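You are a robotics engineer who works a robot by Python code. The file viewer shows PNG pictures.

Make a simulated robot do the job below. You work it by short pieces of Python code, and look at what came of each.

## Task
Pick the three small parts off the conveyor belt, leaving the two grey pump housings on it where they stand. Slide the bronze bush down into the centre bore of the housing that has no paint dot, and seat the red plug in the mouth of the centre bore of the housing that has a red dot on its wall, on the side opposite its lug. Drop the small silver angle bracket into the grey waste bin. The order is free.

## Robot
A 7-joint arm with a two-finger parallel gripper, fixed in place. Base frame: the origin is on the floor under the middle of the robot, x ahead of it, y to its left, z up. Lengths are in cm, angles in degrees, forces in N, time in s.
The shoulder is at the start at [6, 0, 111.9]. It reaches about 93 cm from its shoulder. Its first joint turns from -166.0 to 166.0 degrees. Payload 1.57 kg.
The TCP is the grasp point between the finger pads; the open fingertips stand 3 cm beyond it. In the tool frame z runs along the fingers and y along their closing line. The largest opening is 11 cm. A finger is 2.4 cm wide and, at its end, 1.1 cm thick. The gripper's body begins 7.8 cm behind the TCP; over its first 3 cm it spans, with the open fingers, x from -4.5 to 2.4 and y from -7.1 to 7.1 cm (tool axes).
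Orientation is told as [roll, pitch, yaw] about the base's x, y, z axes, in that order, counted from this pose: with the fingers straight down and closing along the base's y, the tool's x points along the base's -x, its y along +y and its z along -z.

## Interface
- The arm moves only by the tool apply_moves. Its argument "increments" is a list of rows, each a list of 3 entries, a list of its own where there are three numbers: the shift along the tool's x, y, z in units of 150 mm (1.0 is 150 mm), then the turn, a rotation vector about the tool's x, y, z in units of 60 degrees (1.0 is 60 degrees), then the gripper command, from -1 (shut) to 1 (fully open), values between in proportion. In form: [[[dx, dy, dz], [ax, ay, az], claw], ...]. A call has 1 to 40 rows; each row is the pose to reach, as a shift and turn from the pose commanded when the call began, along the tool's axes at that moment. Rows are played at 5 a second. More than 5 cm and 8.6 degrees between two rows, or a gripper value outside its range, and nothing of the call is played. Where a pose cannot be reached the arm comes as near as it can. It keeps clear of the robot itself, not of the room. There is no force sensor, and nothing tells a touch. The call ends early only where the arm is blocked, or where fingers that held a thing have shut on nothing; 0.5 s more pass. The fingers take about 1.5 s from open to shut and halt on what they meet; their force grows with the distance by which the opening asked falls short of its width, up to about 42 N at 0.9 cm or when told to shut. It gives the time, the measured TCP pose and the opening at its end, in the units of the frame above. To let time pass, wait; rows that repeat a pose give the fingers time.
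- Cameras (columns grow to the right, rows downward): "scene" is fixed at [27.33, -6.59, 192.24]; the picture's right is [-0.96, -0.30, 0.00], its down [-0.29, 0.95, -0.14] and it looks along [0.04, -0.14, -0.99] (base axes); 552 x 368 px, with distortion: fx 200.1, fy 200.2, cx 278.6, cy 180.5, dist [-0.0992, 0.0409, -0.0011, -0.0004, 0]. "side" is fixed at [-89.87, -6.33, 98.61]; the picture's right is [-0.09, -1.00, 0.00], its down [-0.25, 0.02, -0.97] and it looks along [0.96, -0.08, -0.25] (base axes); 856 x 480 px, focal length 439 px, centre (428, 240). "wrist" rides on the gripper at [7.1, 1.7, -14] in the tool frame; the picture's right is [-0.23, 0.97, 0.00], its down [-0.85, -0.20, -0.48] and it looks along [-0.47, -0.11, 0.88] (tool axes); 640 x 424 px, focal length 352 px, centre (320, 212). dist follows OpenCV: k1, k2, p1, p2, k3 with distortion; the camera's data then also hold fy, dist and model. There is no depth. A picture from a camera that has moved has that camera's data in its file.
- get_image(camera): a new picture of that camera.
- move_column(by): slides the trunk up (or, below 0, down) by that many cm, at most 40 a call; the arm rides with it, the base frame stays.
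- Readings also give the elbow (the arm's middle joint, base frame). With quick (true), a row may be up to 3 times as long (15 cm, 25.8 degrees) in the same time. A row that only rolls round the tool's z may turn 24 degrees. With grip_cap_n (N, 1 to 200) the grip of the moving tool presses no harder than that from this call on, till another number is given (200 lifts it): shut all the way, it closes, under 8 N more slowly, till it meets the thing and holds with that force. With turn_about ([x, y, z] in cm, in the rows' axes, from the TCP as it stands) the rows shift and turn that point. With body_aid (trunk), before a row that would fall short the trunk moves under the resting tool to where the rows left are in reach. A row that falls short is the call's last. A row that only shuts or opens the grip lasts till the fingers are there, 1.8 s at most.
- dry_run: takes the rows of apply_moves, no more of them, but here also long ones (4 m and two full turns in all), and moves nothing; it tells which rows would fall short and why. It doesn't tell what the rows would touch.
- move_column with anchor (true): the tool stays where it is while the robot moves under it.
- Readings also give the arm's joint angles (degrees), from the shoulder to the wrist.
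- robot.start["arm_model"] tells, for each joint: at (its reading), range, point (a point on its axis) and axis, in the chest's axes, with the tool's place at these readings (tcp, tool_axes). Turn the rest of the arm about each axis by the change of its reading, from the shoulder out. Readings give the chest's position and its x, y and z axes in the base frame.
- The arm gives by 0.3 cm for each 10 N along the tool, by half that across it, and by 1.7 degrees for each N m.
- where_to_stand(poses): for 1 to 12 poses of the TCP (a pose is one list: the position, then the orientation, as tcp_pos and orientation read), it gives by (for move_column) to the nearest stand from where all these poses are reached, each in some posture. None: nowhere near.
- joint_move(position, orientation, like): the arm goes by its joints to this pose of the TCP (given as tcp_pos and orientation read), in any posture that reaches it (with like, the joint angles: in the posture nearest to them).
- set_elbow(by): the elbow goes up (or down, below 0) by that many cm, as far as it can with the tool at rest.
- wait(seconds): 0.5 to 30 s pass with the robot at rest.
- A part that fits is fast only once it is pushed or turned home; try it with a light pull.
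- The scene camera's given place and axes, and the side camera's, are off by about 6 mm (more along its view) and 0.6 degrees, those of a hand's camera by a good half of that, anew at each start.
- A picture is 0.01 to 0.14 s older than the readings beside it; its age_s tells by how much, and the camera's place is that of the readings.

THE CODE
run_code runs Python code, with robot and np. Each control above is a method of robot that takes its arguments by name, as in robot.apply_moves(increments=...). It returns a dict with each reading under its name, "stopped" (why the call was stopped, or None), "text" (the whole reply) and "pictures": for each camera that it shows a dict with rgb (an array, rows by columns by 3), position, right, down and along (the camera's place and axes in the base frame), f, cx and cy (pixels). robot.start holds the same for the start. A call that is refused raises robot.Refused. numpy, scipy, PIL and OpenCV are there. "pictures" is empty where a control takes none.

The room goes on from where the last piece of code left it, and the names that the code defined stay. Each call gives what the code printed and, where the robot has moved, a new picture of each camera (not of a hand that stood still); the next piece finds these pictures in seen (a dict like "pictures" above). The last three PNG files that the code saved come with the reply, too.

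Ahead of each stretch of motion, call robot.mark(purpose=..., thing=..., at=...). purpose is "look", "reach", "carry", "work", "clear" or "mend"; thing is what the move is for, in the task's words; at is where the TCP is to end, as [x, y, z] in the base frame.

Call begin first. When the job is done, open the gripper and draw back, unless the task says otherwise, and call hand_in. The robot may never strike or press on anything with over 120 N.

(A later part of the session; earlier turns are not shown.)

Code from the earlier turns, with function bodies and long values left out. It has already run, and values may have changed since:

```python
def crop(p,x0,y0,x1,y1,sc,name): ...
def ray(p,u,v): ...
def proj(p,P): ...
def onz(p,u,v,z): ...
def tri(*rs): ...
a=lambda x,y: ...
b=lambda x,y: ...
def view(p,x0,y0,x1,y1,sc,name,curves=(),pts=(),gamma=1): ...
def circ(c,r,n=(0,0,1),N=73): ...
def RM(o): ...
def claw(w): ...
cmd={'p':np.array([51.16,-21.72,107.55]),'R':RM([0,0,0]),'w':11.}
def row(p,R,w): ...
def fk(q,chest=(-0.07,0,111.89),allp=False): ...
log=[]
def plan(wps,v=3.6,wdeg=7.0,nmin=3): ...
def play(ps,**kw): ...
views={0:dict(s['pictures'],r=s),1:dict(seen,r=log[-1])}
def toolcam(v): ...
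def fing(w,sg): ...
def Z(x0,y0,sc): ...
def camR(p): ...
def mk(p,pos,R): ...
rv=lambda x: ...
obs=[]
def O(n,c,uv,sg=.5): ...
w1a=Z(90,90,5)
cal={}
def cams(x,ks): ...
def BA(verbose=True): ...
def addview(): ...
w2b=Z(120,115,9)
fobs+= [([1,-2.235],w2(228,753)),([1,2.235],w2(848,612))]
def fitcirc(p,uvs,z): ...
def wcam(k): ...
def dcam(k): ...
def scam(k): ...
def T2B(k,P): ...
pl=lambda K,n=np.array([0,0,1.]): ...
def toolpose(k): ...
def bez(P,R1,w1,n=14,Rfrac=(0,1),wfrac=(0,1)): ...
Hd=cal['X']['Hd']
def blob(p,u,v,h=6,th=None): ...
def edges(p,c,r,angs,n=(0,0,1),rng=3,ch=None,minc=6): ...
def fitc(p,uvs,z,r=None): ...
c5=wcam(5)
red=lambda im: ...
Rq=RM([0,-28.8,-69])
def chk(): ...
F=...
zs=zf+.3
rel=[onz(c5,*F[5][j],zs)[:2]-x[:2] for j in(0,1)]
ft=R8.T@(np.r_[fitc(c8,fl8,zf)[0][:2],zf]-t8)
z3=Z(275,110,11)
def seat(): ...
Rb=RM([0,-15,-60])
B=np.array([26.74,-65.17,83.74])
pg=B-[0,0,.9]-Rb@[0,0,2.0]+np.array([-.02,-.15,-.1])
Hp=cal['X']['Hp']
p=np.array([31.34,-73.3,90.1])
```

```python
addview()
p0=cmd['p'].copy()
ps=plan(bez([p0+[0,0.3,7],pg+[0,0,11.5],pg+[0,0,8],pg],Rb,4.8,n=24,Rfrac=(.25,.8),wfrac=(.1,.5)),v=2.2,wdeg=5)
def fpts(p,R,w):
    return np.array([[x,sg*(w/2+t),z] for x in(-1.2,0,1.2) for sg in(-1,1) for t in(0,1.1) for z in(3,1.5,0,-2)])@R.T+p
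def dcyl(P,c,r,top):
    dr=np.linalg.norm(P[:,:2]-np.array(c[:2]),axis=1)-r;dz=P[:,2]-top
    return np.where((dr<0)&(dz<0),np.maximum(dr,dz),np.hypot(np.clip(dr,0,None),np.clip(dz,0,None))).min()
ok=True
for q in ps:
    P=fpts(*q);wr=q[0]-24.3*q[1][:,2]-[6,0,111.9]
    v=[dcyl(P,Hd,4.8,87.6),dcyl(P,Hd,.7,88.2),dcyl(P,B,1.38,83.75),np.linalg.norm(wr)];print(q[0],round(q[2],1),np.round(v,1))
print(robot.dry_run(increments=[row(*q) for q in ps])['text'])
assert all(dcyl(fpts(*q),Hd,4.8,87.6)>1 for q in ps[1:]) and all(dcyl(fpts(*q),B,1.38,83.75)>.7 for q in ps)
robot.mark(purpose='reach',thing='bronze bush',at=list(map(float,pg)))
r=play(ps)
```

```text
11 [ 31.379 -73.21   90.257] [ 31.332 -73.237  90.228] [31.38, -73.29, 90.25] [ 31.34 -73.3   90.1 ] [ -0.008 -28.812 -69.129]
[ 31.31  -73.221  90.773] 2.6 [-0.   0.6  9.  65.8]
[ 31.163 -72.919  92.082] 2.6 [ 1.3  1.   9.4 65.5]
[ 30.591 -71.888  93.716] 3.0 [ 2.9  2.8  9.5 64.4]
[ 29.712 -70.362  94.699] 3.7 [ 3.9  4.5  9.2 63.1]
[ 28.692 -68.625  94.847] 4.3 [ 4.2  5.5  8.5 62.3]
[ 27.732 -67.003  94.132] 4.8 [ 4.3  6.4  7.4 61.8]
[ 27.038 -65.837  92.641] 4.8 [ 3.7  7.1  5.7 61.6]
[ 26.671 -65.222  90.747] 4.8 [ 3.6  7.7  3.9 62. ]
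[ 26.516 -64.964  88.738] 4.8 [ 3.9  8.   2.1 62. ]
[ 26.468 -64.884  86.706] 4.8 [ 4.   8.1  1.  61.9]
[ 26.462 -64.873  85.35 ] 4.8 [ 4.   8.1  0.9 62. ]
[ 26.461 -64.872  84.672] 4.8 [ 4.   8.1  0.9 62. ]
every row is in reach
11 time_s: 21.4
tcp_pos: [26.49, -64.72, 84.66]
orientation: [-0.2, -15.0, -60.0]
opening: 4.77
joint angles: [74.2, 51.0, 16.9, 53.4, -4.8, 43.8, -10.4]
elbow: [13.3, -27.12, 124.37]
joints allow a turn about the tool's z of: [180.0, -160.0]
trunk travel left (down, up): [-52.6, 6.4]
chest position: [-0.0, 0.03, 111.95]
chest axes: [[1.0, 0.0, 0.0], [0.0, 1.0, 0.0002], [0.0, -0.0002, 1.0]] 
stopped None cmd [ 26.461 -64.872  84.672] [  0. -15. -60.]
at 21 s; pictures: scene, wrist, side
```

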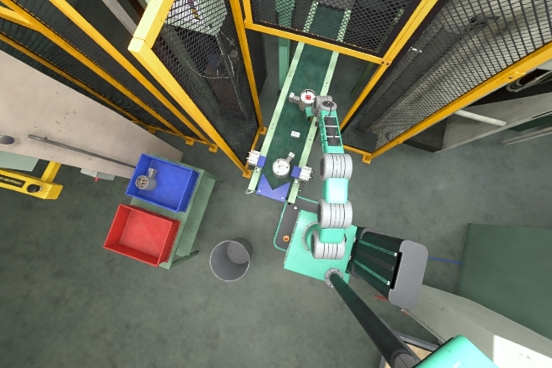

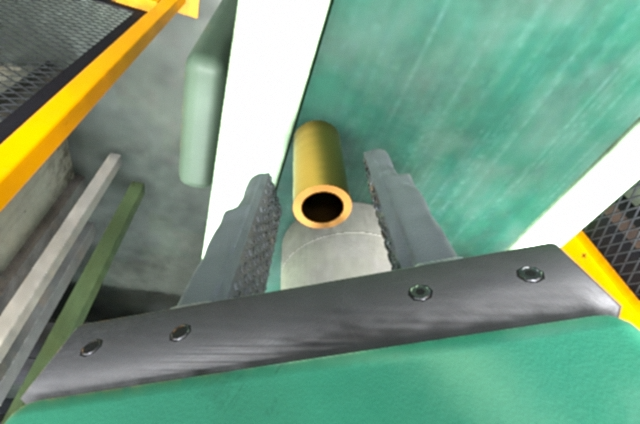

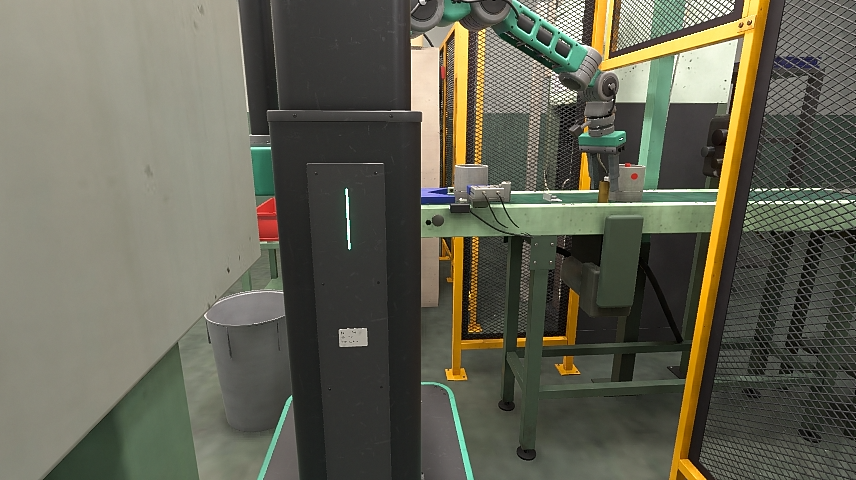

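```python
k=addview();c12=wcam(k);t12,R12=toolpose(k)
e=edges(c12,B,1.35,np.r_[0:360:10],rng=3.5);xo,_=fitc(c12,e,B[2]);print('outer',xo,_)
ei=edges(c12,[*xo[:2],B[2]],1.0,np.r_[0:360:10],rng=2.5);xi,_=fitc(c12,ei,B[2]);print('inner',xi,_)
Bn=np.r_[xi[:2],B[2]];Bt=R12.T@(Bn-t12);print('in tool',Bt)
print(tri(ray(c12,*proj(c12,Bn)[0]),ray(wcam(2),*w2b(317,863)),ray(wcam(3),*Z(80,160,6)(278,696)),ray(wcam(1),*w1a(155,785))))
view(c12,250,105,400,245,7,'a.png',[circ(Bn,1.35),circ(Bn-[0,0,5.9],1.35)]+[T2B(k,fing(r['opening'],sg)) for sg in(-1,1)],list(e)+list(ei))
view(dcam(k),580,140,660,210,14,'c.png',[circ(Bn,1.35)]+[T2B(k,fing(r['opening']+2.2,sg)) for sg in(-1,1)])
```

```text
12 [ 26.523 -64.578  84.743] [ 26.488 -64.599  84.743] [26.49, -64.72, 84.66] [ 26.461 -64.872  84.672] [ -0.242 -15.102 -60.007]
outer [ 26.684 -65.179   1.27 ] 0.106
inner [ 26.907 -65.331   1.002] 0.003
in tool [-0.554 -0.039  1.188]
(array([ 26.805, -65.132,  83.866]), [0.08, 0.04, 0.04, 0.05])
at 21 s; pictures: a.png, c.png
```

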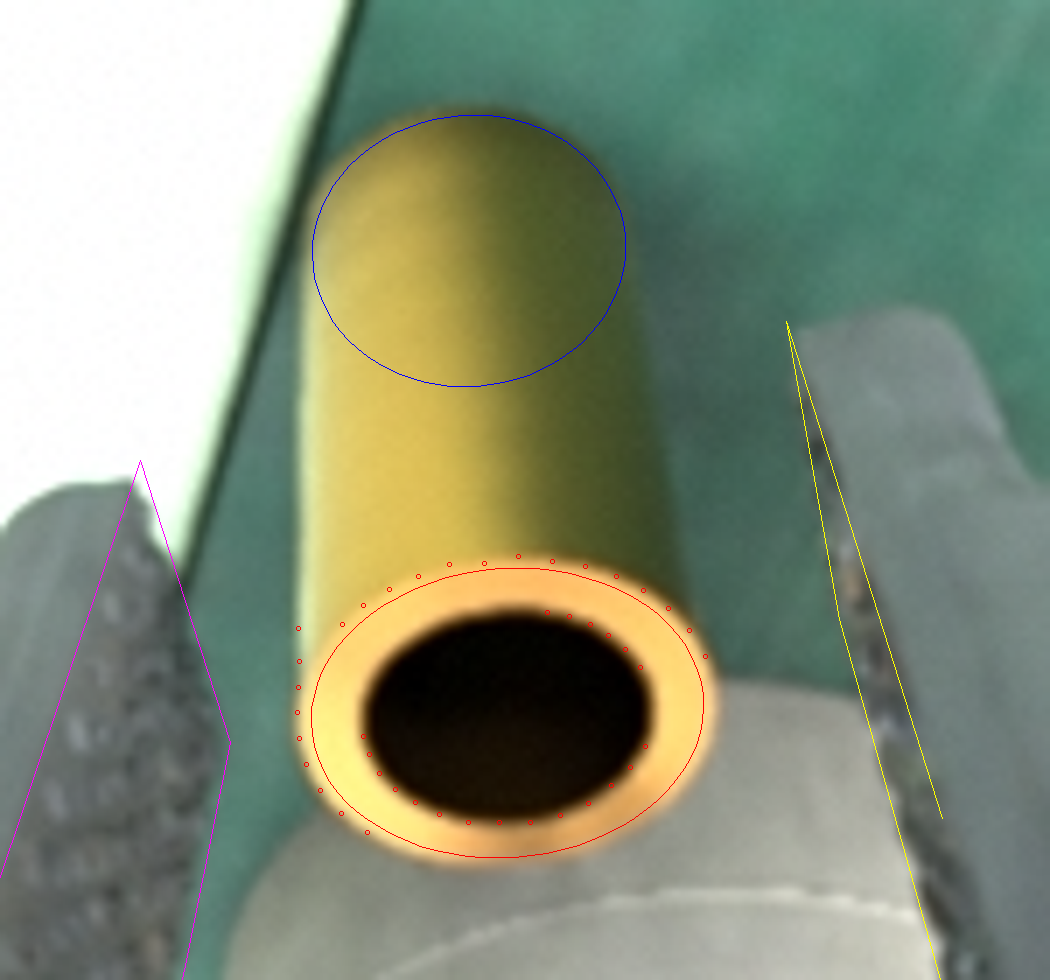

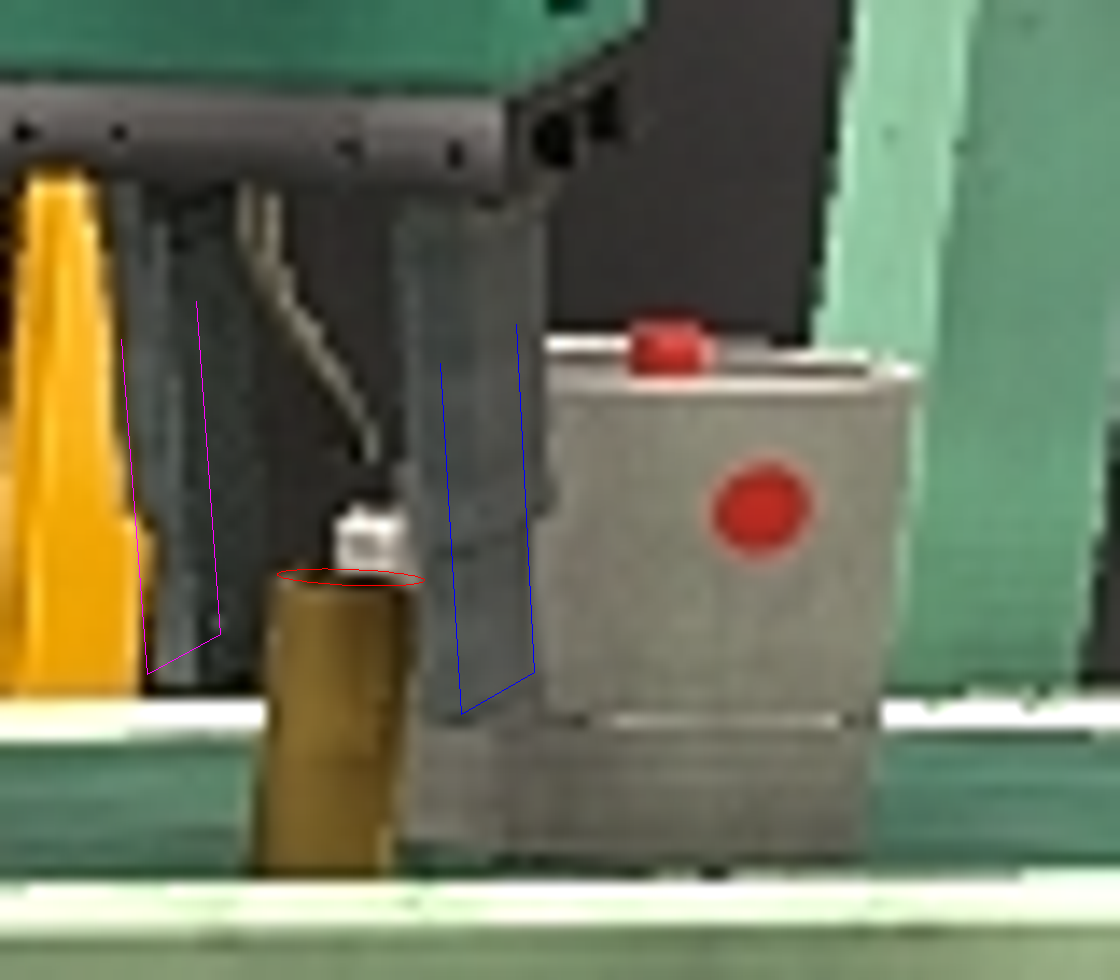

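```python
r=play([(cmd['p'],cmd['R'],0)],grip_cap_n=30)
```

```text
12 time_s: 22.8
tcp_pos: [26.56, -64.58, 84.79]
orientation: [-0.2, -15.1, -60.0]
opening: 2.71
joint angles: [74.2, 50.9, 16.9, 53.4, -4.8, 43.9, -10.4]
elbow: [13.55, -27.11, 124.11]
joints allow a turn about the tool's z of: [180.0, -160.0]
trunk travel left (down, up): [-52.6, 6.4]
chest position: [-0.0, 0.04, 111.95]
chest axes: [[1.0, 0.0001, 0.0], [-0.0001, 1.0, 0.0001], [0.0, -0.0001, 1.0]] 
stopped None cmd [ 26.461 -64.872  84.672] [  0. -15. -60.]
at 23 s; pictures: scene, wrist, side
```

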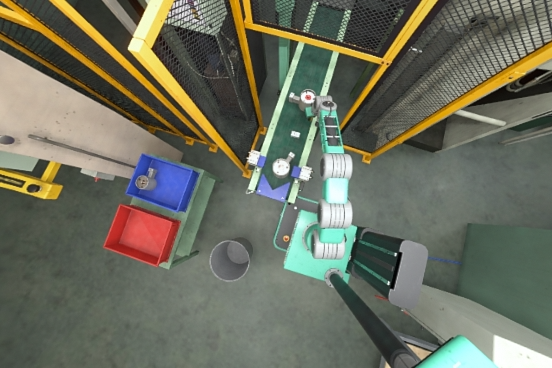

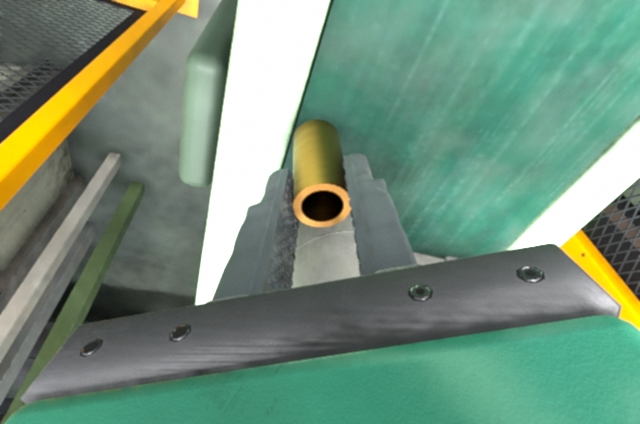

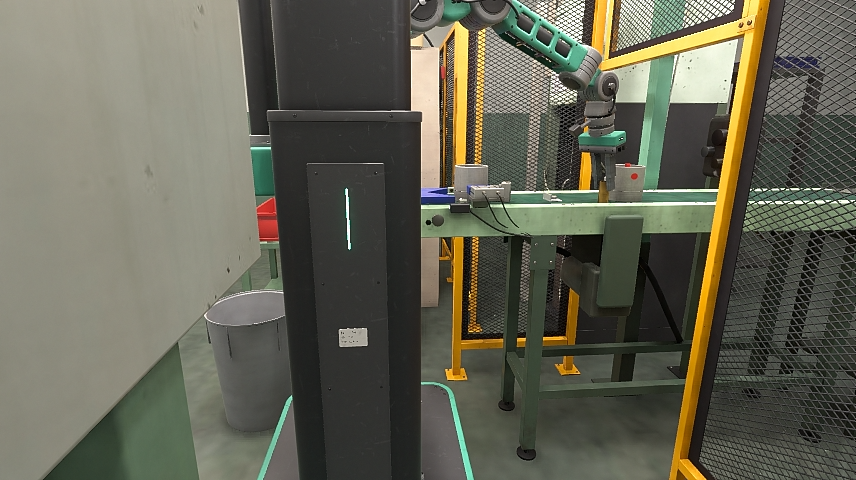

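```python
k=addview();c13=wcam(k);t13,R13=toolpose(k)
def bushtop(k,guess,n=(0,0,1)):
    c=wcam(k);x=np.r_[guess[:2],1.]
    for it in range(3):
        ei=edges(c,[*x[:2],guess[2]],x[2],np.r_[0:360:10],rng=3,ch=lambda im:im[...,0],minc=25);x,res=fitc(c,ei,guess[2])
    return x,res
for kk in(2,3,12,13):
    x,res=bushtop(kk,np.array([26.8,-65.17,83.8]));print(kk,x,res)
    uv=proj(wcam(kk),[*x[:2],83.8])[0]
    if kk<13:
        obs[:]=[o for o in obs if o[:2]!=('bush',kk)];O('bush',kk,uv,.3)
O('knob',3,z3(472,855));O('sA',3,(601.6,12.6),1);O('sB',3,blob(views[3]['wrist'],558,66,6),.7)
for kk in(5,6,7,9):
    O('scr0',kk,F[kk][0]);O('scr1',kk,F[kk][1],.7)
for kk in(5,6,7): O('lug',kk,F[kk][2])
O('Hd',5,proj(c5,[31.601,-73.991,87.4])[0],.7);O('Hd',6,proj(wcam(6),[31.57,-73.92,87.4])[0],.7)
O('sC',5,(198.9,164.8),.7);O('sD',5,(201.7,179.6),.7);O('sC','S',a(688,130));O('sD','S',a(696,103))
O('sE',5,(413.5,170.5),.7);O('sF',5,(405.4,183.5),.7);O('sE','S',a(398,46));O('sF','S',a(406,19))
fobs+=[([1,-2.385],Z(250,105,7)(135,480)),([1,2.385],Z(250,105,7)(788,332))]
BA()
view(wcam(13),250,105,400,245,7,'a.png')
```

```text
13 [ 26.55  -64.577  84.855] [ 26.488 -64.596  84.85 ] [26.56, -64.58, 84.79] [ 26.461 -64.872  84.672] [ -0.197 -15.122 -59.932]
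2 [ 26.738 -65.394   1.083] 0.065
3 [ 26.794 -65.39    1.078] 0.088
12 [ 26.887 -65.278   0.994] 0.009
13 [ 26.92  -65.297   1.001] 0.008
mount [ 0.163  0.035  0.161 -0.204 -0.009 -0.291] sd [0.052 0.045 0.061 0.154 0.125 0.104] 
S [ 0.1   -0.082  0.053  0.393 -0.399 -0.154] 
D [ 0.287 -0.169  0.187 -0.118 -0.057  0.002] -0.03870754096416998
[[-0.008 -0.022  0.016  0.049  0.014  0.011]
 [ 0.036 -0.004  0.008 -0.019 -0.026 -0.019]
 [ 0.018  0.009 -0.038 -0.017  0.008 -0.013]
 [-0.012  0.025  0.013  0.013 -0.001 -0.002]
 [-0.     0.    -0.     0.     0.    -0.   ]
 [ 0.047  0.021 -0.011 -0.008  0.006  0.011]
 [ 0.08  -0.014  0.022 -0.013 -0.013  0.003]
 [-0.055  0.02  -0.022  0.005  0.008 -0.002]
 [ 0.     0.    -0.     0.     0.     0.   ]
 [-0.072 -0.033  0.016  0.008 -0.001 -0.005]
 [-0.    -0.    -0.    -0.     0.    -0.   ]
 [ 0.    -0.     0.    -0.     0.    -0.   ]
 [-0.033 -0.002 -0.009  0.001  0.001  0.   ]
 [-0.    -0.     0.    -0.    -0.     0.   ]]
Hd [ 31.648 -73.903  87.454] [0.056 0.135 0.138]
Hp [ 34.256 -29.305  87.67 ] [0.272 0.134 0.145]
blue1 [ 44.167 -33.426  82.219] [0.115 0.737 2.162]
blue2 [ 44.189 -26.942  83.029] [0.115 0.499 2.675]
br1 [ 30.024 -54.878  78.107] [0.104 0.146 0.183]
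bush [ 26.824 -65.184  83.881] [0.037 0.069 0.062]
cyl1 [ 53.448 -34.928  83.299] [0.157 0.091 0.256]
foot1 [ 73.443 -34.215 -18.391] [ 6.525  3.37  30.539]
foot2 [ 68.079 -77.641   3.069] [2.002 4.33  9.458]
knob [ 36.199 -60.673  81.459] [0.049 0.109 0.103]
lug [ 41.673 -74.637  83.296] [0.276 0.301 0.354]
sA [ 47.244 -52.708  78.167] [0.088 0.086 0.124]
sB [ 47.241 -55.184  78.271] [0.092 0.093 0.124]
sC [ 23.166 -90.273  78.181] [0.184 0.964 0.825]
sD [ 23.153 -92.897  78.107] [0.172 0.933 0.743]
sE [ 47.347 -90.499  78.135] [0.397 0.635 0.552]
sF [ 47.45  -93.272  77.968] [0.386 0.667 0.541]
scr0 [ 28.348 -74.083  86.396] [0.038 0.258 0.256]
scr1 [ 33.281 -71.046  86.421] [0.115 0.241 0.304]
large [(('knob', 'D'), array([-0.4,  1.5])), ([1, 2.235], array([-2.1,  1.2]))]
at 23 s; pictures: a.png
```

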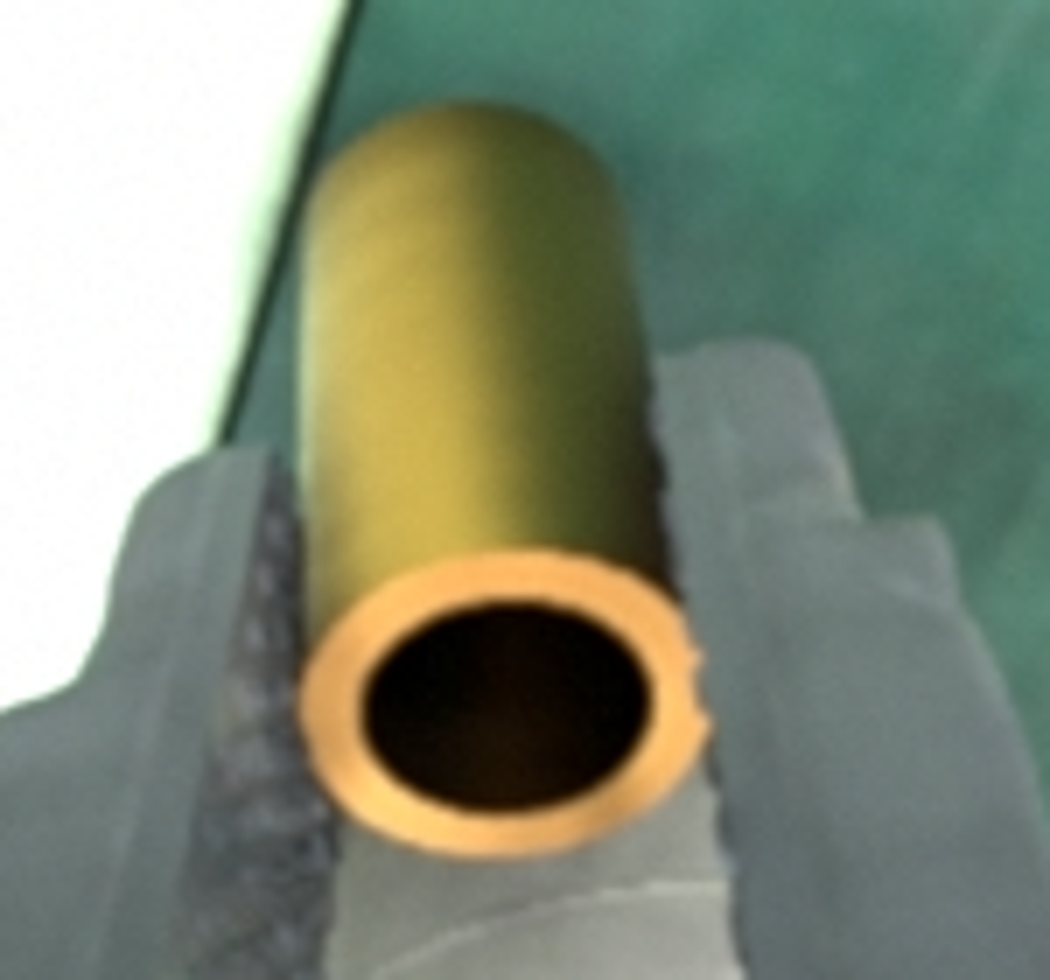

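```python
obs[:]=[o for o in obs if o[:2] not in(('bush',2),('bush',3))];O('bush',2,w2b(317,863));O('bush',3,Z(80,160,6)(279,696))
BA();Hp=cal['X']['Hp'];B=cal['X']['bush']
p0=cmd['p'].copy();dxy=np.r_[Hp[:2]-B[:2],0];end=p0+dxy+[0,0,13]
ps=plan(bez([p0+[0,0,9],p0+dxy*.35+[0,0,16],end],Rb,0,n=20),v=3.6)
for q in ps:
    bt=B-[0,0,6]+q[0]-p0;print(np.round(bt,1),end=' | ')
    assert np.linalg.norm(bt[:2]-Hp[:2])>13 or bt[2]>89
robot.mark(purpose='carry',thing='bronze bush',at=list(map(float,p0+dxy+[0,0,5])))
r=play(ps)
```

```text
mount [ 0.141  0.026  0.169 -0.145  0.014 -0.368] sd [0.052 0.045 0.061 0.152 0.125 0.106] 
S [ 0.122 -0.088  0.044  0.387 -0.385 -0.174] 
D [ 0.248 -0.149  0.156 -0.107 -0.054  0.027] -0.039487317197448926
[[-0.011 -0.021  0.015  0.045  0.017  0.015]
 [ 0.032 -0.006  0.007 -0.026 -0.03  -0.   ]
 [-0.003  0.021  0.005  0.001  0.006 -0.01 ]
 [ 0.028 -0.006 -0.002  0.004  0.003 -0.039]
 [ 0.    -0.     0.     0.    -0.     0.   ]
 [ 0.049  0.021 -0.011 -0.008  0.005  0.012]
 [ 0.08  -0.013  0.021 -0.013 -0.014  0.003]
 [-0.057  0.021 -0.022  0.005  0.008 -0.002]
 [-0.    -0.     0.    -0.    -0.     0.   ]
 [-0.073 -0.033  0.016  0.008 -0.001 -0.005]
 [-0.     0.     0.     0.     0.    -0.   ]
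 [ 0.    -0.    -0.     0.     0.    -0.   ]
 [-0.05   0.018 -0.032  0.001  0.002  0.001]
 [ 0.     0.    -0.     0.     0.    -0.   ]]
Hd [ 31.654 -73.93   87.426] [0.056 0.134 0.137]
Hp [ 34.254 -29.305  87.657] [0.272 0.133 0.145]
blue1 [ 44.159 -33.417  82.256] [0.114 0.734 2.155]
blue2 [ 44.174 -26.936  83.085] [0.114 0.497 2.661]
br1 [ 30.025 -54.889  78.081] [0.104 0.147 0.183]
bush [ 26.818 -65.188  83.823] [0.039 0.072 0.065]
cyl1 [ 53.438 -34.917  83.277] [0.156 0.09  0.255]
foot1 [ 73.039 -34.031 -16.986] [ 6.356  3.288 29.869]
foot2 [ 68.078 -77.69    2.886] [2.004 4.339 9.484]
knob [ 36.217 -60.7    81.451] [0.047 0.109 0.102]
lug [ 41.667 -74.629  83.28 ] [0.276 0.301 0.355]
sA [ 47.255 -52.72   78.141] [0.088 0.085 0.123]
sB [ 47.254 -55.193  78.248] [0.093 0.092 0.124]
sC [ 23.178 -90.278  78.176] [0.184 0.966 0.827]
sD [ 23.166 -92.908  78.095] [0.172 0.935 0.745]
sE [ 47.379 -90.52   78.069] [0.398 0.636 0.554]
sF [ 47.484 -93.296  77.899] [0.387 0.667 0.543]
scr0 [ 28.35  -74.091  86.396] [0.038 0.258 0.257]
scr1 [ 33.276 -71.048  86.419] [0.115 0.241 0.304]
large [([1, 2.235], array([-2. ,  1.2]))]
[ 26.8 -65.1  79. ] | [ 27.  -64.5  81.3] | [ 27.3 -62.6  84.3] | [ 27.9 -60.   86.7] | [ 28.5 -56.9  88.4] | [ 29.2 -53.7  89.7] | [ 29.9 -50.3  90.5] | [ 30.6 -46.8  91.1] | [ 31.4 -43.3  91.4] | [ 32.1 -39.8  91.5] | [ 32.8 -36.3  91.4] | [ 33.5 -32.8  91.2] | [ 34.  -30.5  91. ] | [ 34.3 -29.3  90.8] | 13 time_s: 26.1
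tcp_pos: [34.12, -28.96, 97.84]
orientation: [-0.2, -15.0, -60.0]
opening: 2.71
joint angles: [41.6, -15.1, 27.8, 115.9, 6.2, 36.9, 14.1]
elbow: [8.2, -2.03, 141.49]
joints allow a turn about the tool's z of: [150.0, -180.0]
trunk travel left (down, up): [-52.6, 6.4]
chest position: [0.01, 0.04, 111.95]
chest axes: [[1.0, 0.0, -0.0001], [0.0, 1.0, 0.0001], [0.0001, -0.0001, 1.0]] 
stopped None cmd [ 33.897 -28.989  97.672] [  0. -15. -60.]
at 26 s; pictures: scene, wrist, side
```

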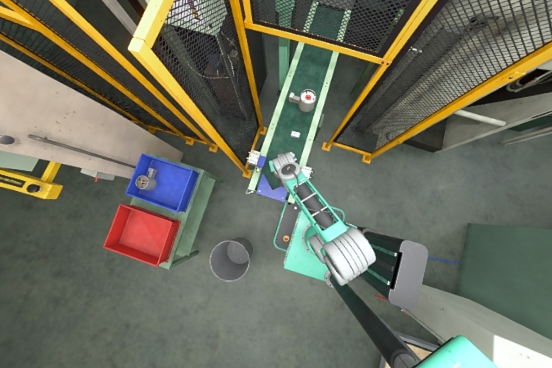

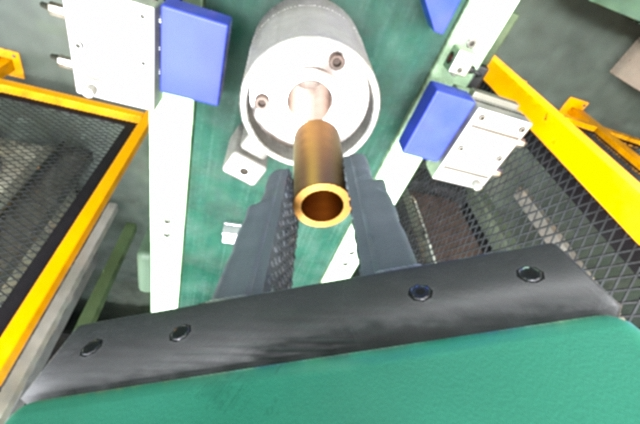

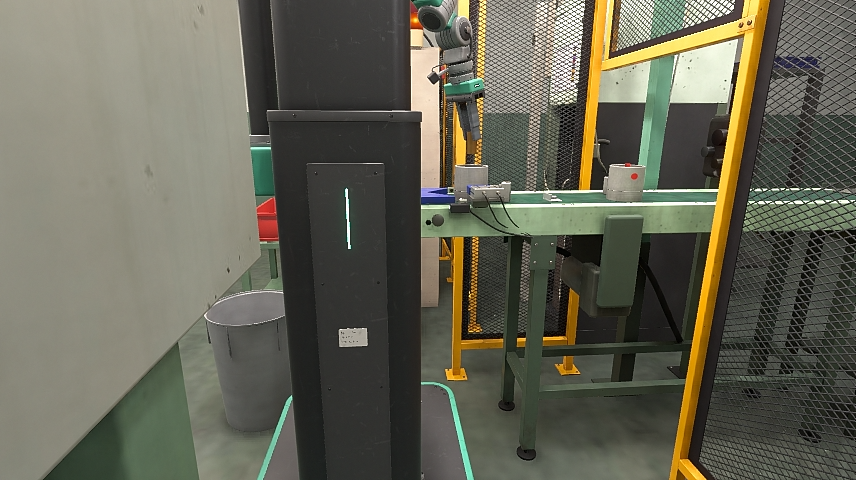

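```python
k=addview();c14=wcam(k);t14,R14=toolpose(k)
x=np.r_[Hp[:2],4.73]
for it in range(3):
    rim=edges(c14,[*x[:2],87.45],x[2],np.r_[-15:275:6],rng=4 if it==0 else 2);x,res=fitc(c14,rim,87.45)
print('rim',x,res,[(z,fitc(c14,rim,z)[0]) for z in(87.3,87.6)])
xb,res=bushtop(13,np.array([26.8,-65.17,B[2]]));t13,R13=toolpose(13);Bt=R13.T@(np.r_[xb[:2],B[2]]-t13);nt=R13.T@[0,0,1.]
print('Bt',Bt,'top now',T2B(k,Bt),'bottom now',T2B(k,Bt-6*nt))
view(c14,215,0,415,235,5,'a.png',[circ([*x[:2],86.2],1.52),circ(T2B(k,Bt),1.43),circ(T2B(k,Bt-6*nt),1.43)],rim,gamma=1.5)
view(dcam(k),445,120,505,200,13,'c.png',[circ([*x[:2],87.45],x[2]),circ(T2B(k,Bt),1.43),circ(T2B(k,Bt-6*nt),1.43)],gamma=.7)
view(c14,380,0,560,210,5,'b.png',pts=[cal['X'][n] for n in('blue1','blue2','cyl1')],gamma=1.5)
```

```text
14 [ 34.162 -28.819  97.89 ] [ 34.116 -28.832  97.869] [34.12, -28.96, 97.84] [ 33.897 -28.989  97.672] [ -0.223 -15.137 -59.978]
rim [ 34.232 -29.488   4.714] 0.021 [(87.3, array([ 34.258, -29.562,   4.746])), (87.6, array([ 34.205, -29.415,   4.681]))]
Bt [-0.479 -0.018  1.199] top now [ 34.53  -29.502  96.858] bottom now [ 34.528 -29.504  90.858]
at 26 s; pictures: a.png, c.png, b.png
```

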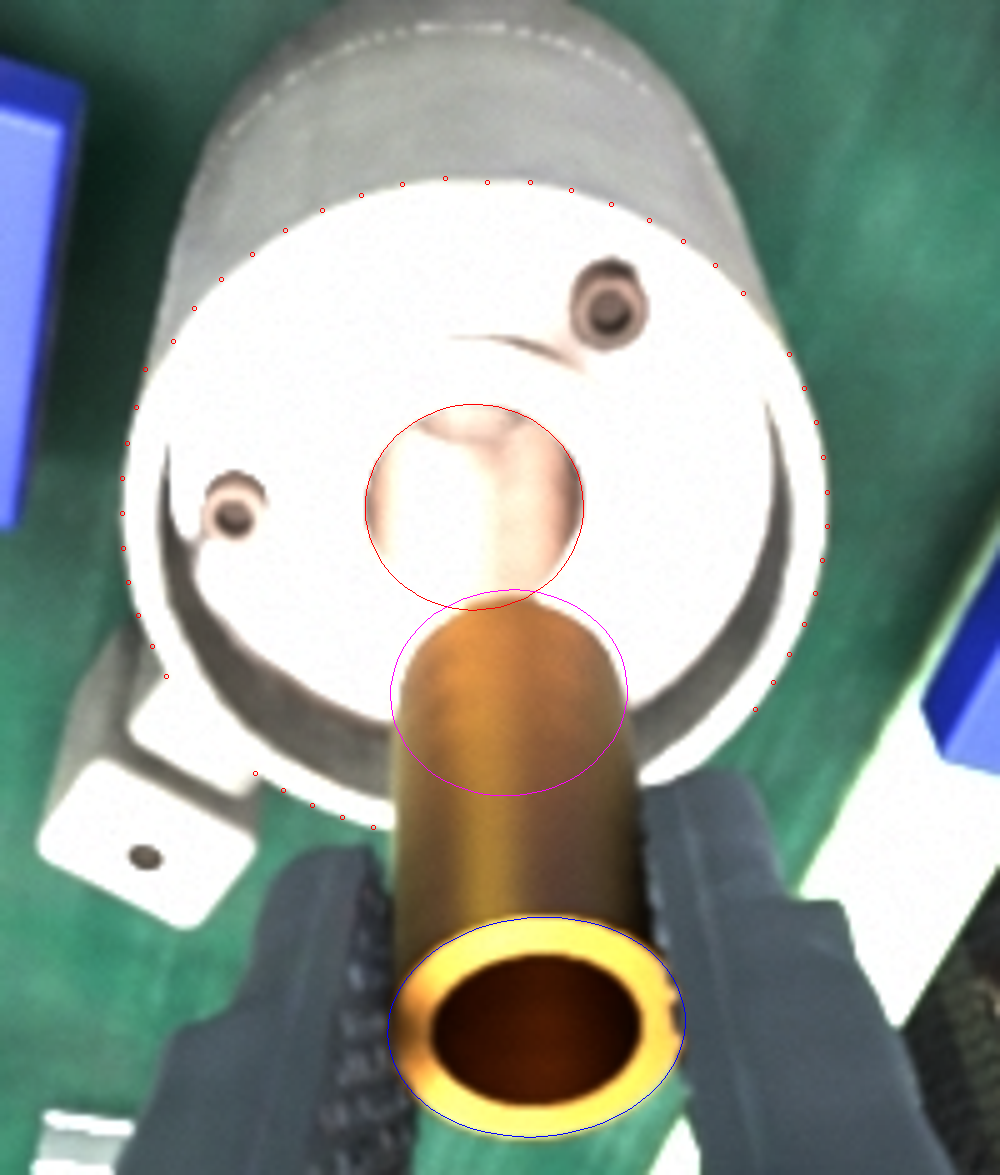

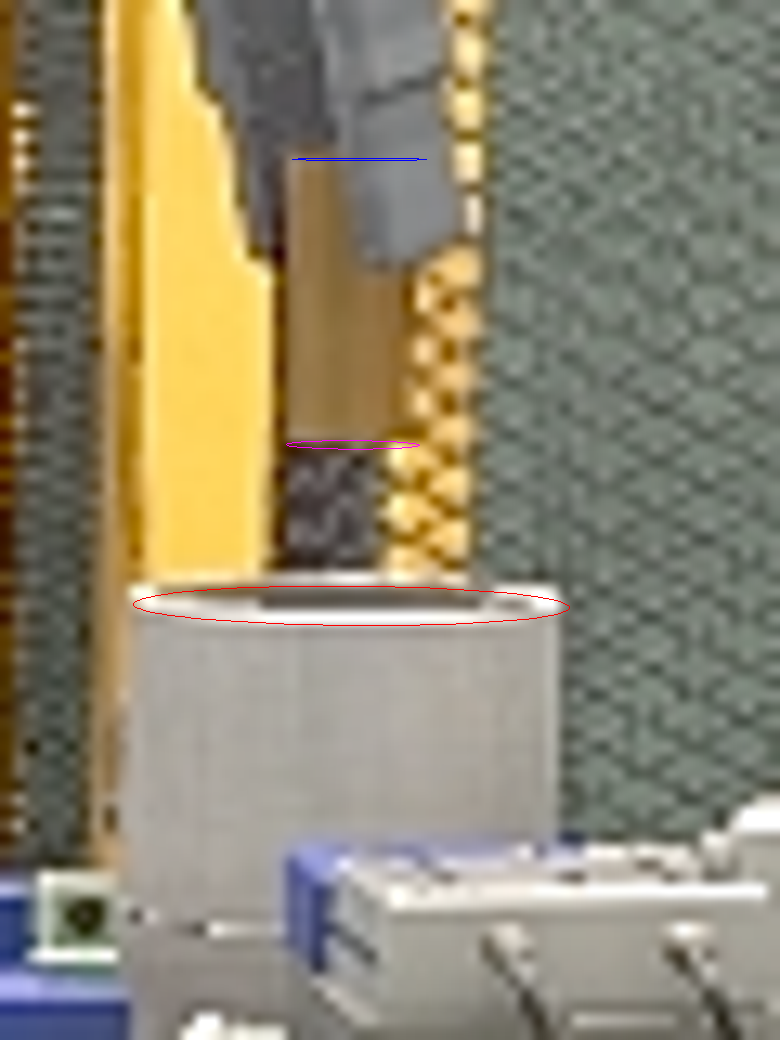

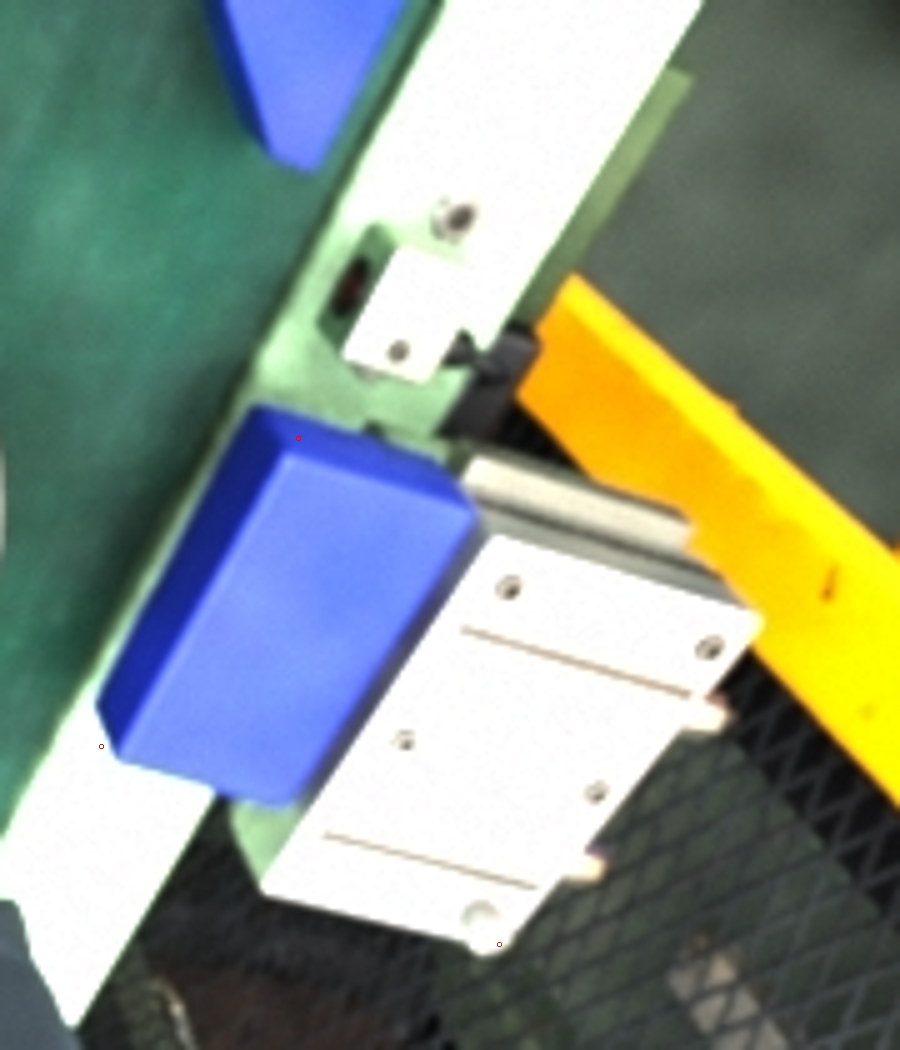

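```python
r=play(plan([(cmd['p']+[-.3,0,-4.1],Rb,0)],v=1.8))
```

```text
14 time_s: 27.5
tcp_pos: [33.79, -28.88, 93.75]
orientation: [-0.2, -15.1, -60.0]
opening: 2.71
joint angles: [42.0, -12.3, 31.0, 116.5, 5.6, 30.3, 14.6]
elbow: [9.83, -3.24, 140.72]
joints allow a turn about the tool's z of: [150.0, -180.0]
trunk travel left (down, up): [-52.6, 6.4]
chest position: [-0.0, 0.05, 111.95]
chest axes: [[1.0, 0.0, 0.0], [0.0, 1.0, 0.0], [0.0, 0.0, 1.0]] 
stopped None cmd [ 33.597 -28.989  93.572] [  0. -15. -60.]
at 28 s; pictures: scene, wrist, side
```

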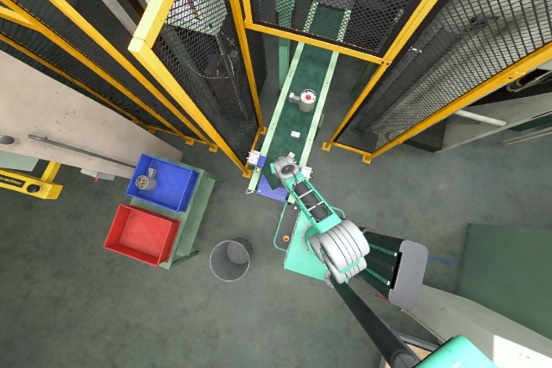

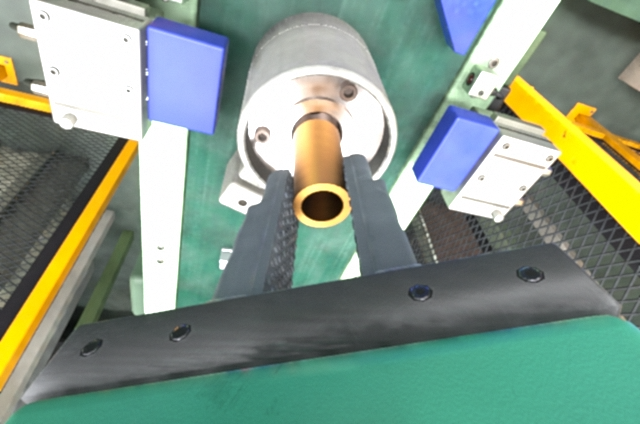

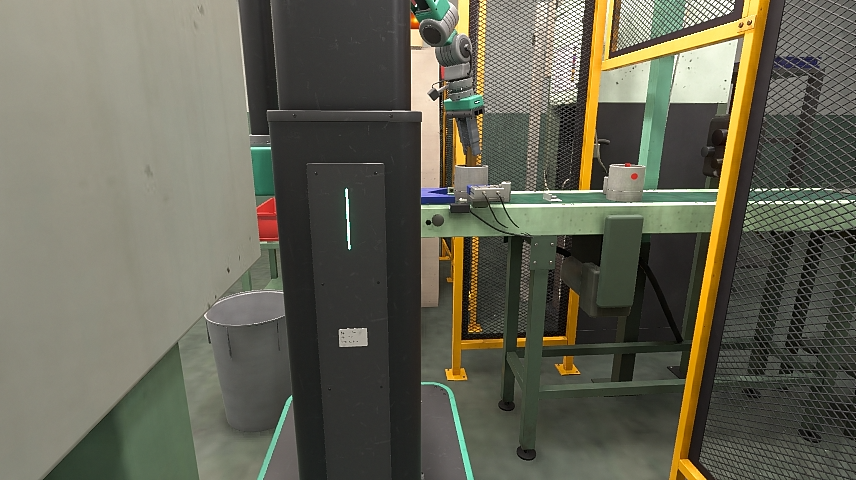

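```python
def chk2(y0=20):
    k=addview();c=wcam(k);x=np.r_[34.23,-29.49,4.72]
    for it in range(3):
        rim=edges(c,[*x[:2],87.45],x[2],np.r_[0:222:5,252:266:4],rng=4 if it==0 else 2);x,res=fitc(c,rim,87.45)
    print('rim',x,res)
    top=T2B(k,Bt);print('top model',top,'seen',bushtop(k,top),'bottom',T2B(k,Bt-6*nt),'offset',T2B(k,Bt-6*nt)[:2]-x[:2])
    view(c,205,y0,425,y0+220,5,'a.png',[circ([*x[:2],86.2],1.52),circ(top,1.43),circ(T2B(k,Bt-6*nt),1.43)],rim,gamma=1.5)
    view(c,270,95,360,185,11,'b.png',gamma=1.2)
    view(dcam(k),445,120,505,200,13,'c.png',[circ([*x[:2],87.45],x[2]),circ(top,1.43),circ(T2B(k,Bt-6*nt),1.43)],gamma=.7)
chk2()
```

```text
15 [ 33.825 -28.699  93.804] [ 33.778 -28.727  93.773] [33.79, -28.88, 93.75] [ 33.597 -28.989  93.572] [ -0.153 -15.118 -60.022]
rim [ 34.231 -29.401   4.698] 0.017
top model [ 34.194 -29.38   92.772] seen (array([ 34.193, -29.375,   0.983]), 0.015) bottom [ 34.197 -29.378  86.772] offset [-0.033  0.023]
at 28 s; pictures: a.png, b.png, c.png
```

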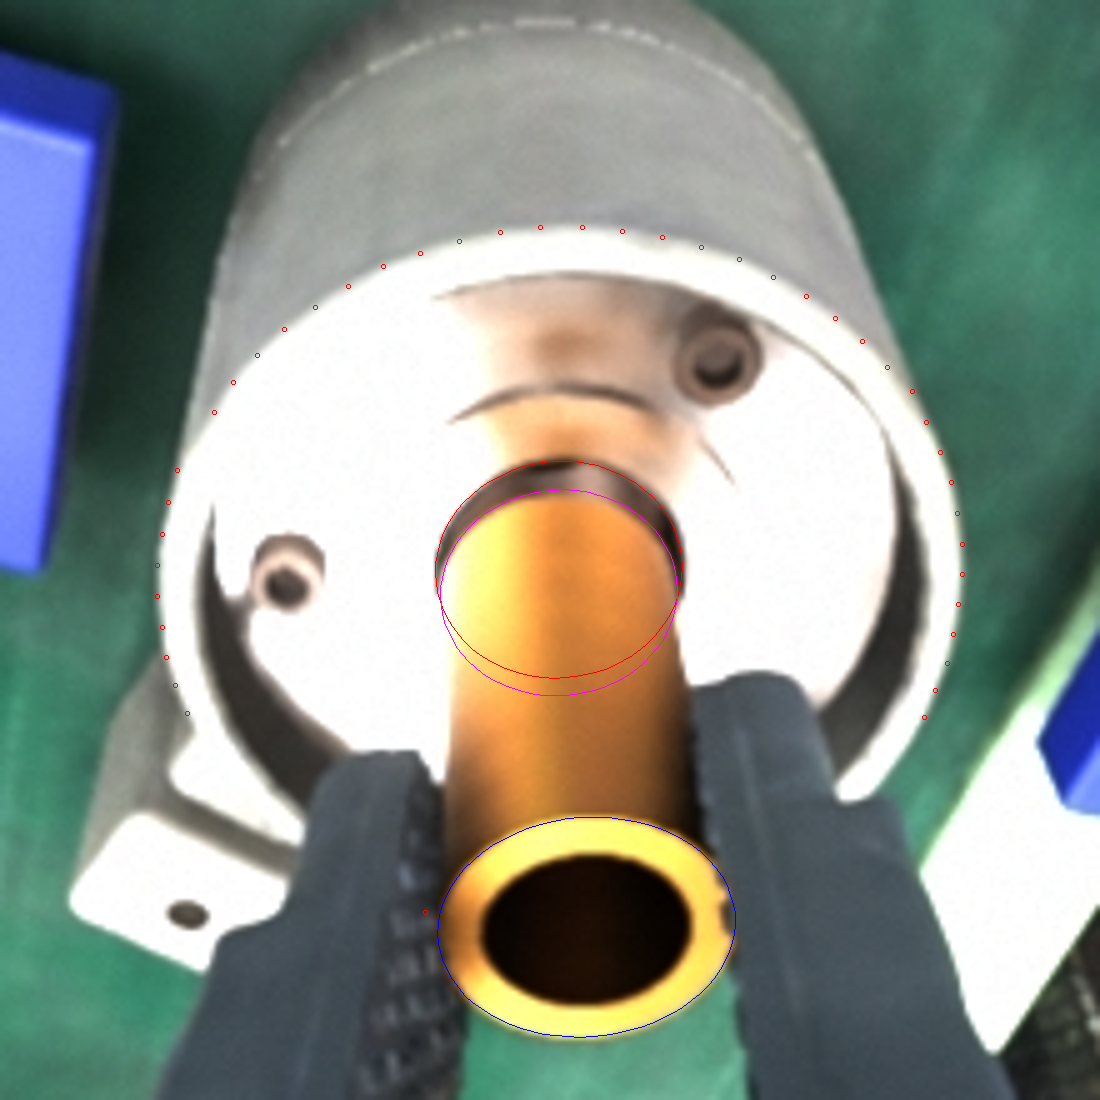

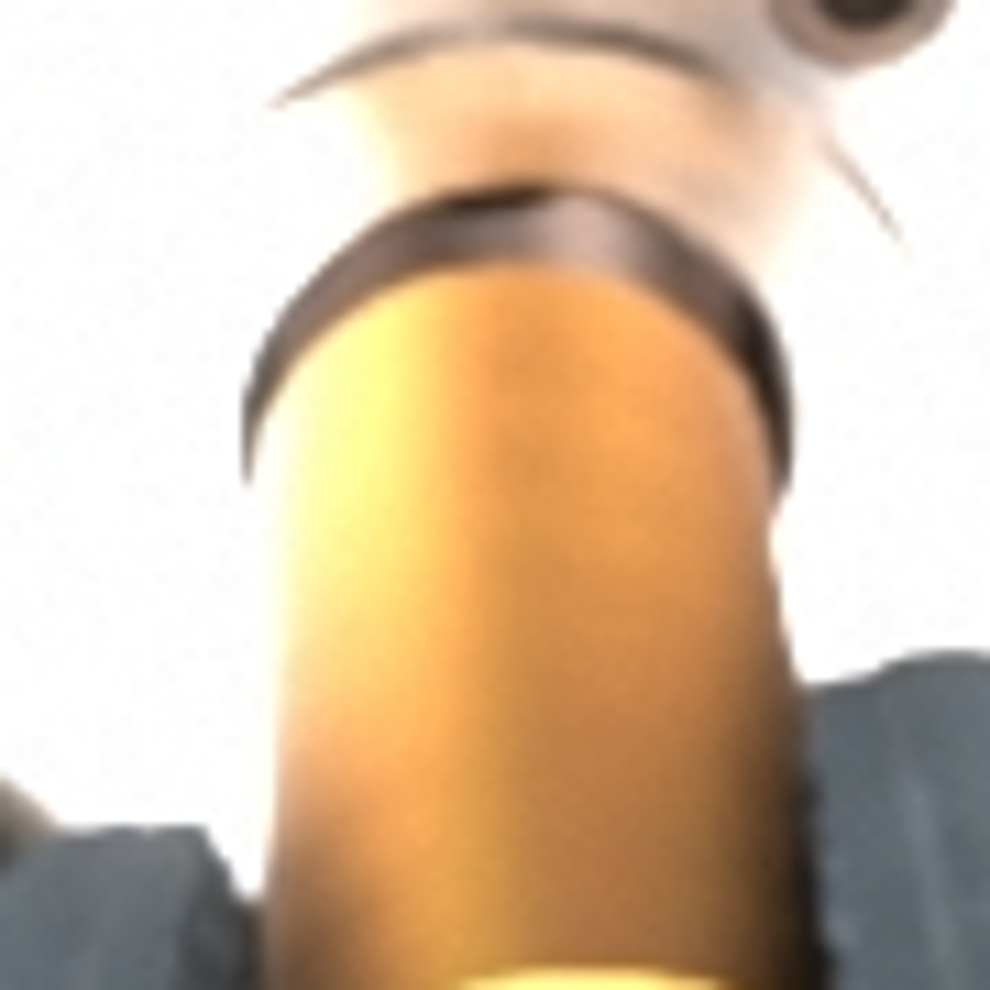

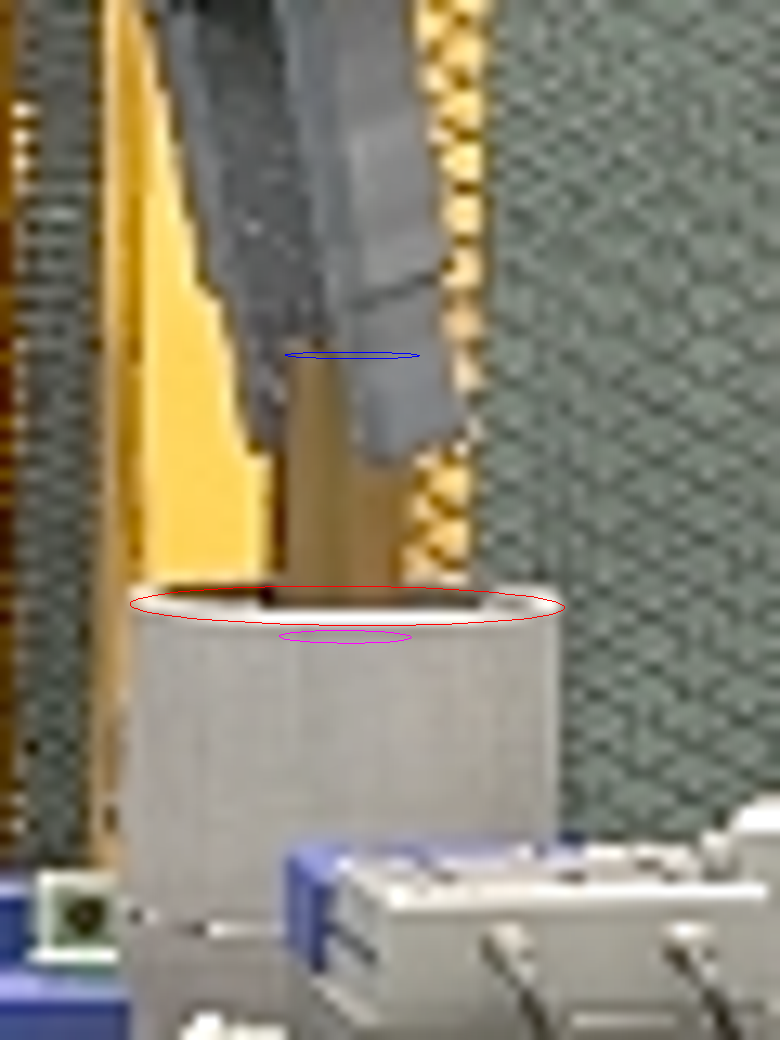

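```python
p=cmd['p']+[.02,-.01,0];z0=log[-1]['tcp_pos'][2]
zfk=lambda r:fk(r['joint angles'],r['chest position'])[0][2]
zf0=zfk(log[-1])
robot.mark(purpose='work',thing='bronze bush',at=list(map(float,p+[0,0,-3.7])))
r=play([(p+[0,0,-d],Rb,0) for d in(.25,.55,.85,1.15)])
print('went down',z0-r['tcp_pos'][2],zf0-zfk(r))
if zf0-zfk(r)>.95:
    r=play([(p+[0,0,-d],Rb,0) for d in(1.5,2.1,2.8,3.4,3.7)])
    print('went down',z0-r['tcp_pos'][2],zf0-zfk(r))
```

```text
15 time_s: 28.8
tcp_pos: [33.71, -28.81, 92.32]
orientation: [-0.2, -15.1, -60.0]
opening: 2.71
joint angles: [42.2, -11.1, 32.1, 116.3, 5.4, 28.1, 14.7]
elbow: [10.53, -4.07, 140.6]
joints allow a turn about the tool's z of: [150.0, -180.0]
trunk travel left (down, up): [-52.6, 6.4]
chest position: [-0.0, 0.05, 111.94]
chest axes: [[1.0, 0.0, 0.0], [0.0, 1.0, 0.0], [0.0, 0.0, 1.0]] 
stopped None cmd [ 33.617 -28.999  92.422] [  0. -15. -60.]
went down 1.4300000000000068 1.3248122512240315
16 time_s: 30.1
tcp_pos: [33.88, -28.96, 89.9]
orientation: [-0.2, -15.0, -60.0]
opening: 2.71
joint angles: [42.3, -8.4, 34.1, 115.5, 5.2, 24.3, 15.0]
elbow: [11.98, -5.38, 139.69]
joints allow a turn about the tool's z of: [150.0, -180.0]
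trunk travel left (down, up): [-52.6, 6.4]
chest position: [0.01, 0.04, 111.95]
chest axes: [[1.0, 0.0, -0.0001], [0.0, 1.0, 0.0001], [0.0001, -0.0001, 1.0]] 
stopped None cmd [ 33.617 -28.999  89.872] [  0. -15. -60.]
went down 3.8499999999999943 3.8236173115660534
at 30 s; pictures: scene, wrist, side
```

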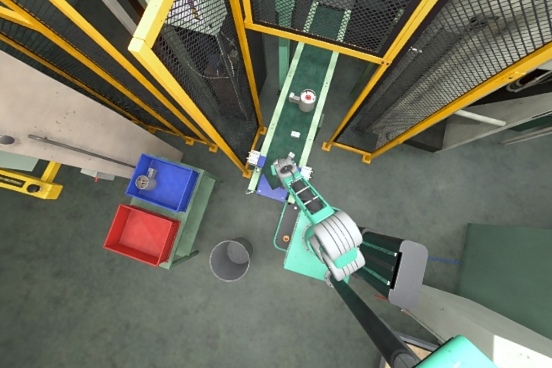

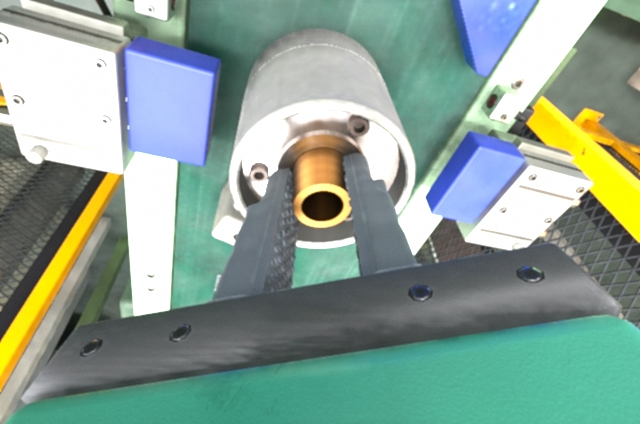

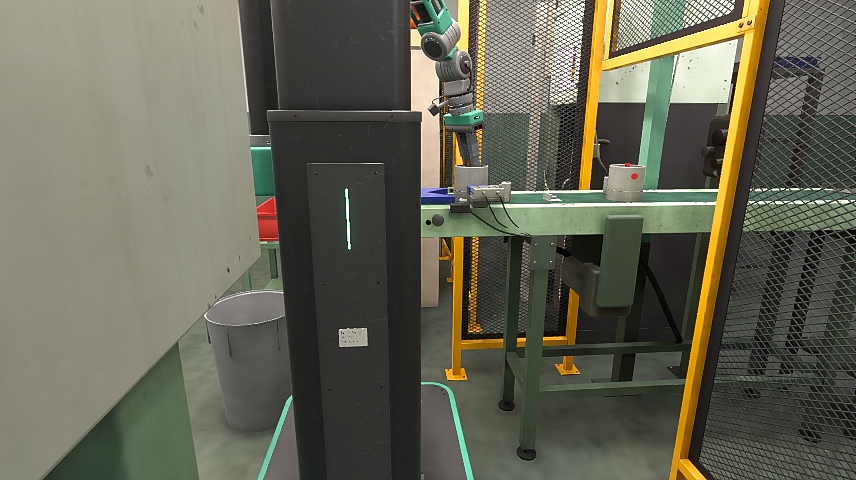

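```python
addview()
for z in(83,82,81.5,81,80,79): print(z,np.linalg.norm(onz(c14,*Z(215,0,5)(475,442),z)[:2]-[34.23,-29.49]))
robot.mark(purpose='clear',thing='bronze bush',at=list(map(float,cmd['p'])))
r=play([(cmd['p'],Rb,3.6)])
```

```text
16 [ 33.798 -28.817  89.977] [ 33.724 -28.835  89.95 ] [33.88, -28.96, 89.9] [ 33.617 -28.999  89.872] [ -0.203 -15.11  -59.997]
83 0.44004802948211474
82 0.8862616258005092
81.5 1.110292356714782
81 1.3345257823269208
80 1.7832948301493068
79 2.232264283634988
17 time_s: 30.9
tcp_pos: [33.88, -28.75, 89.89]
orientation: [0.1, -15.2, -60.0]
opening: 3.5
joint angles: [42.4, -8.3, 34.1, 115.5, 4.7, 24.2, 15.1]
elbow: [11.98, -5.38, 139.69]
joints allow a turn about the tool's z of: [150.0, -180.0]
trunk travel left (down, up): [-52.6, 6.4]
chest position: [0.04, 0.07, 111.95]
chest axes: [[1.0, 0.0008, -0.0003], [-0.0008, 1.0, -0.0002], [0.0003, 0.0002, 1.0]] 
stopped None cmd [ 33.617 -28.999  89.872] [  0. -15. -60.]
at 31 s; pictures: scene, wrist, side
```

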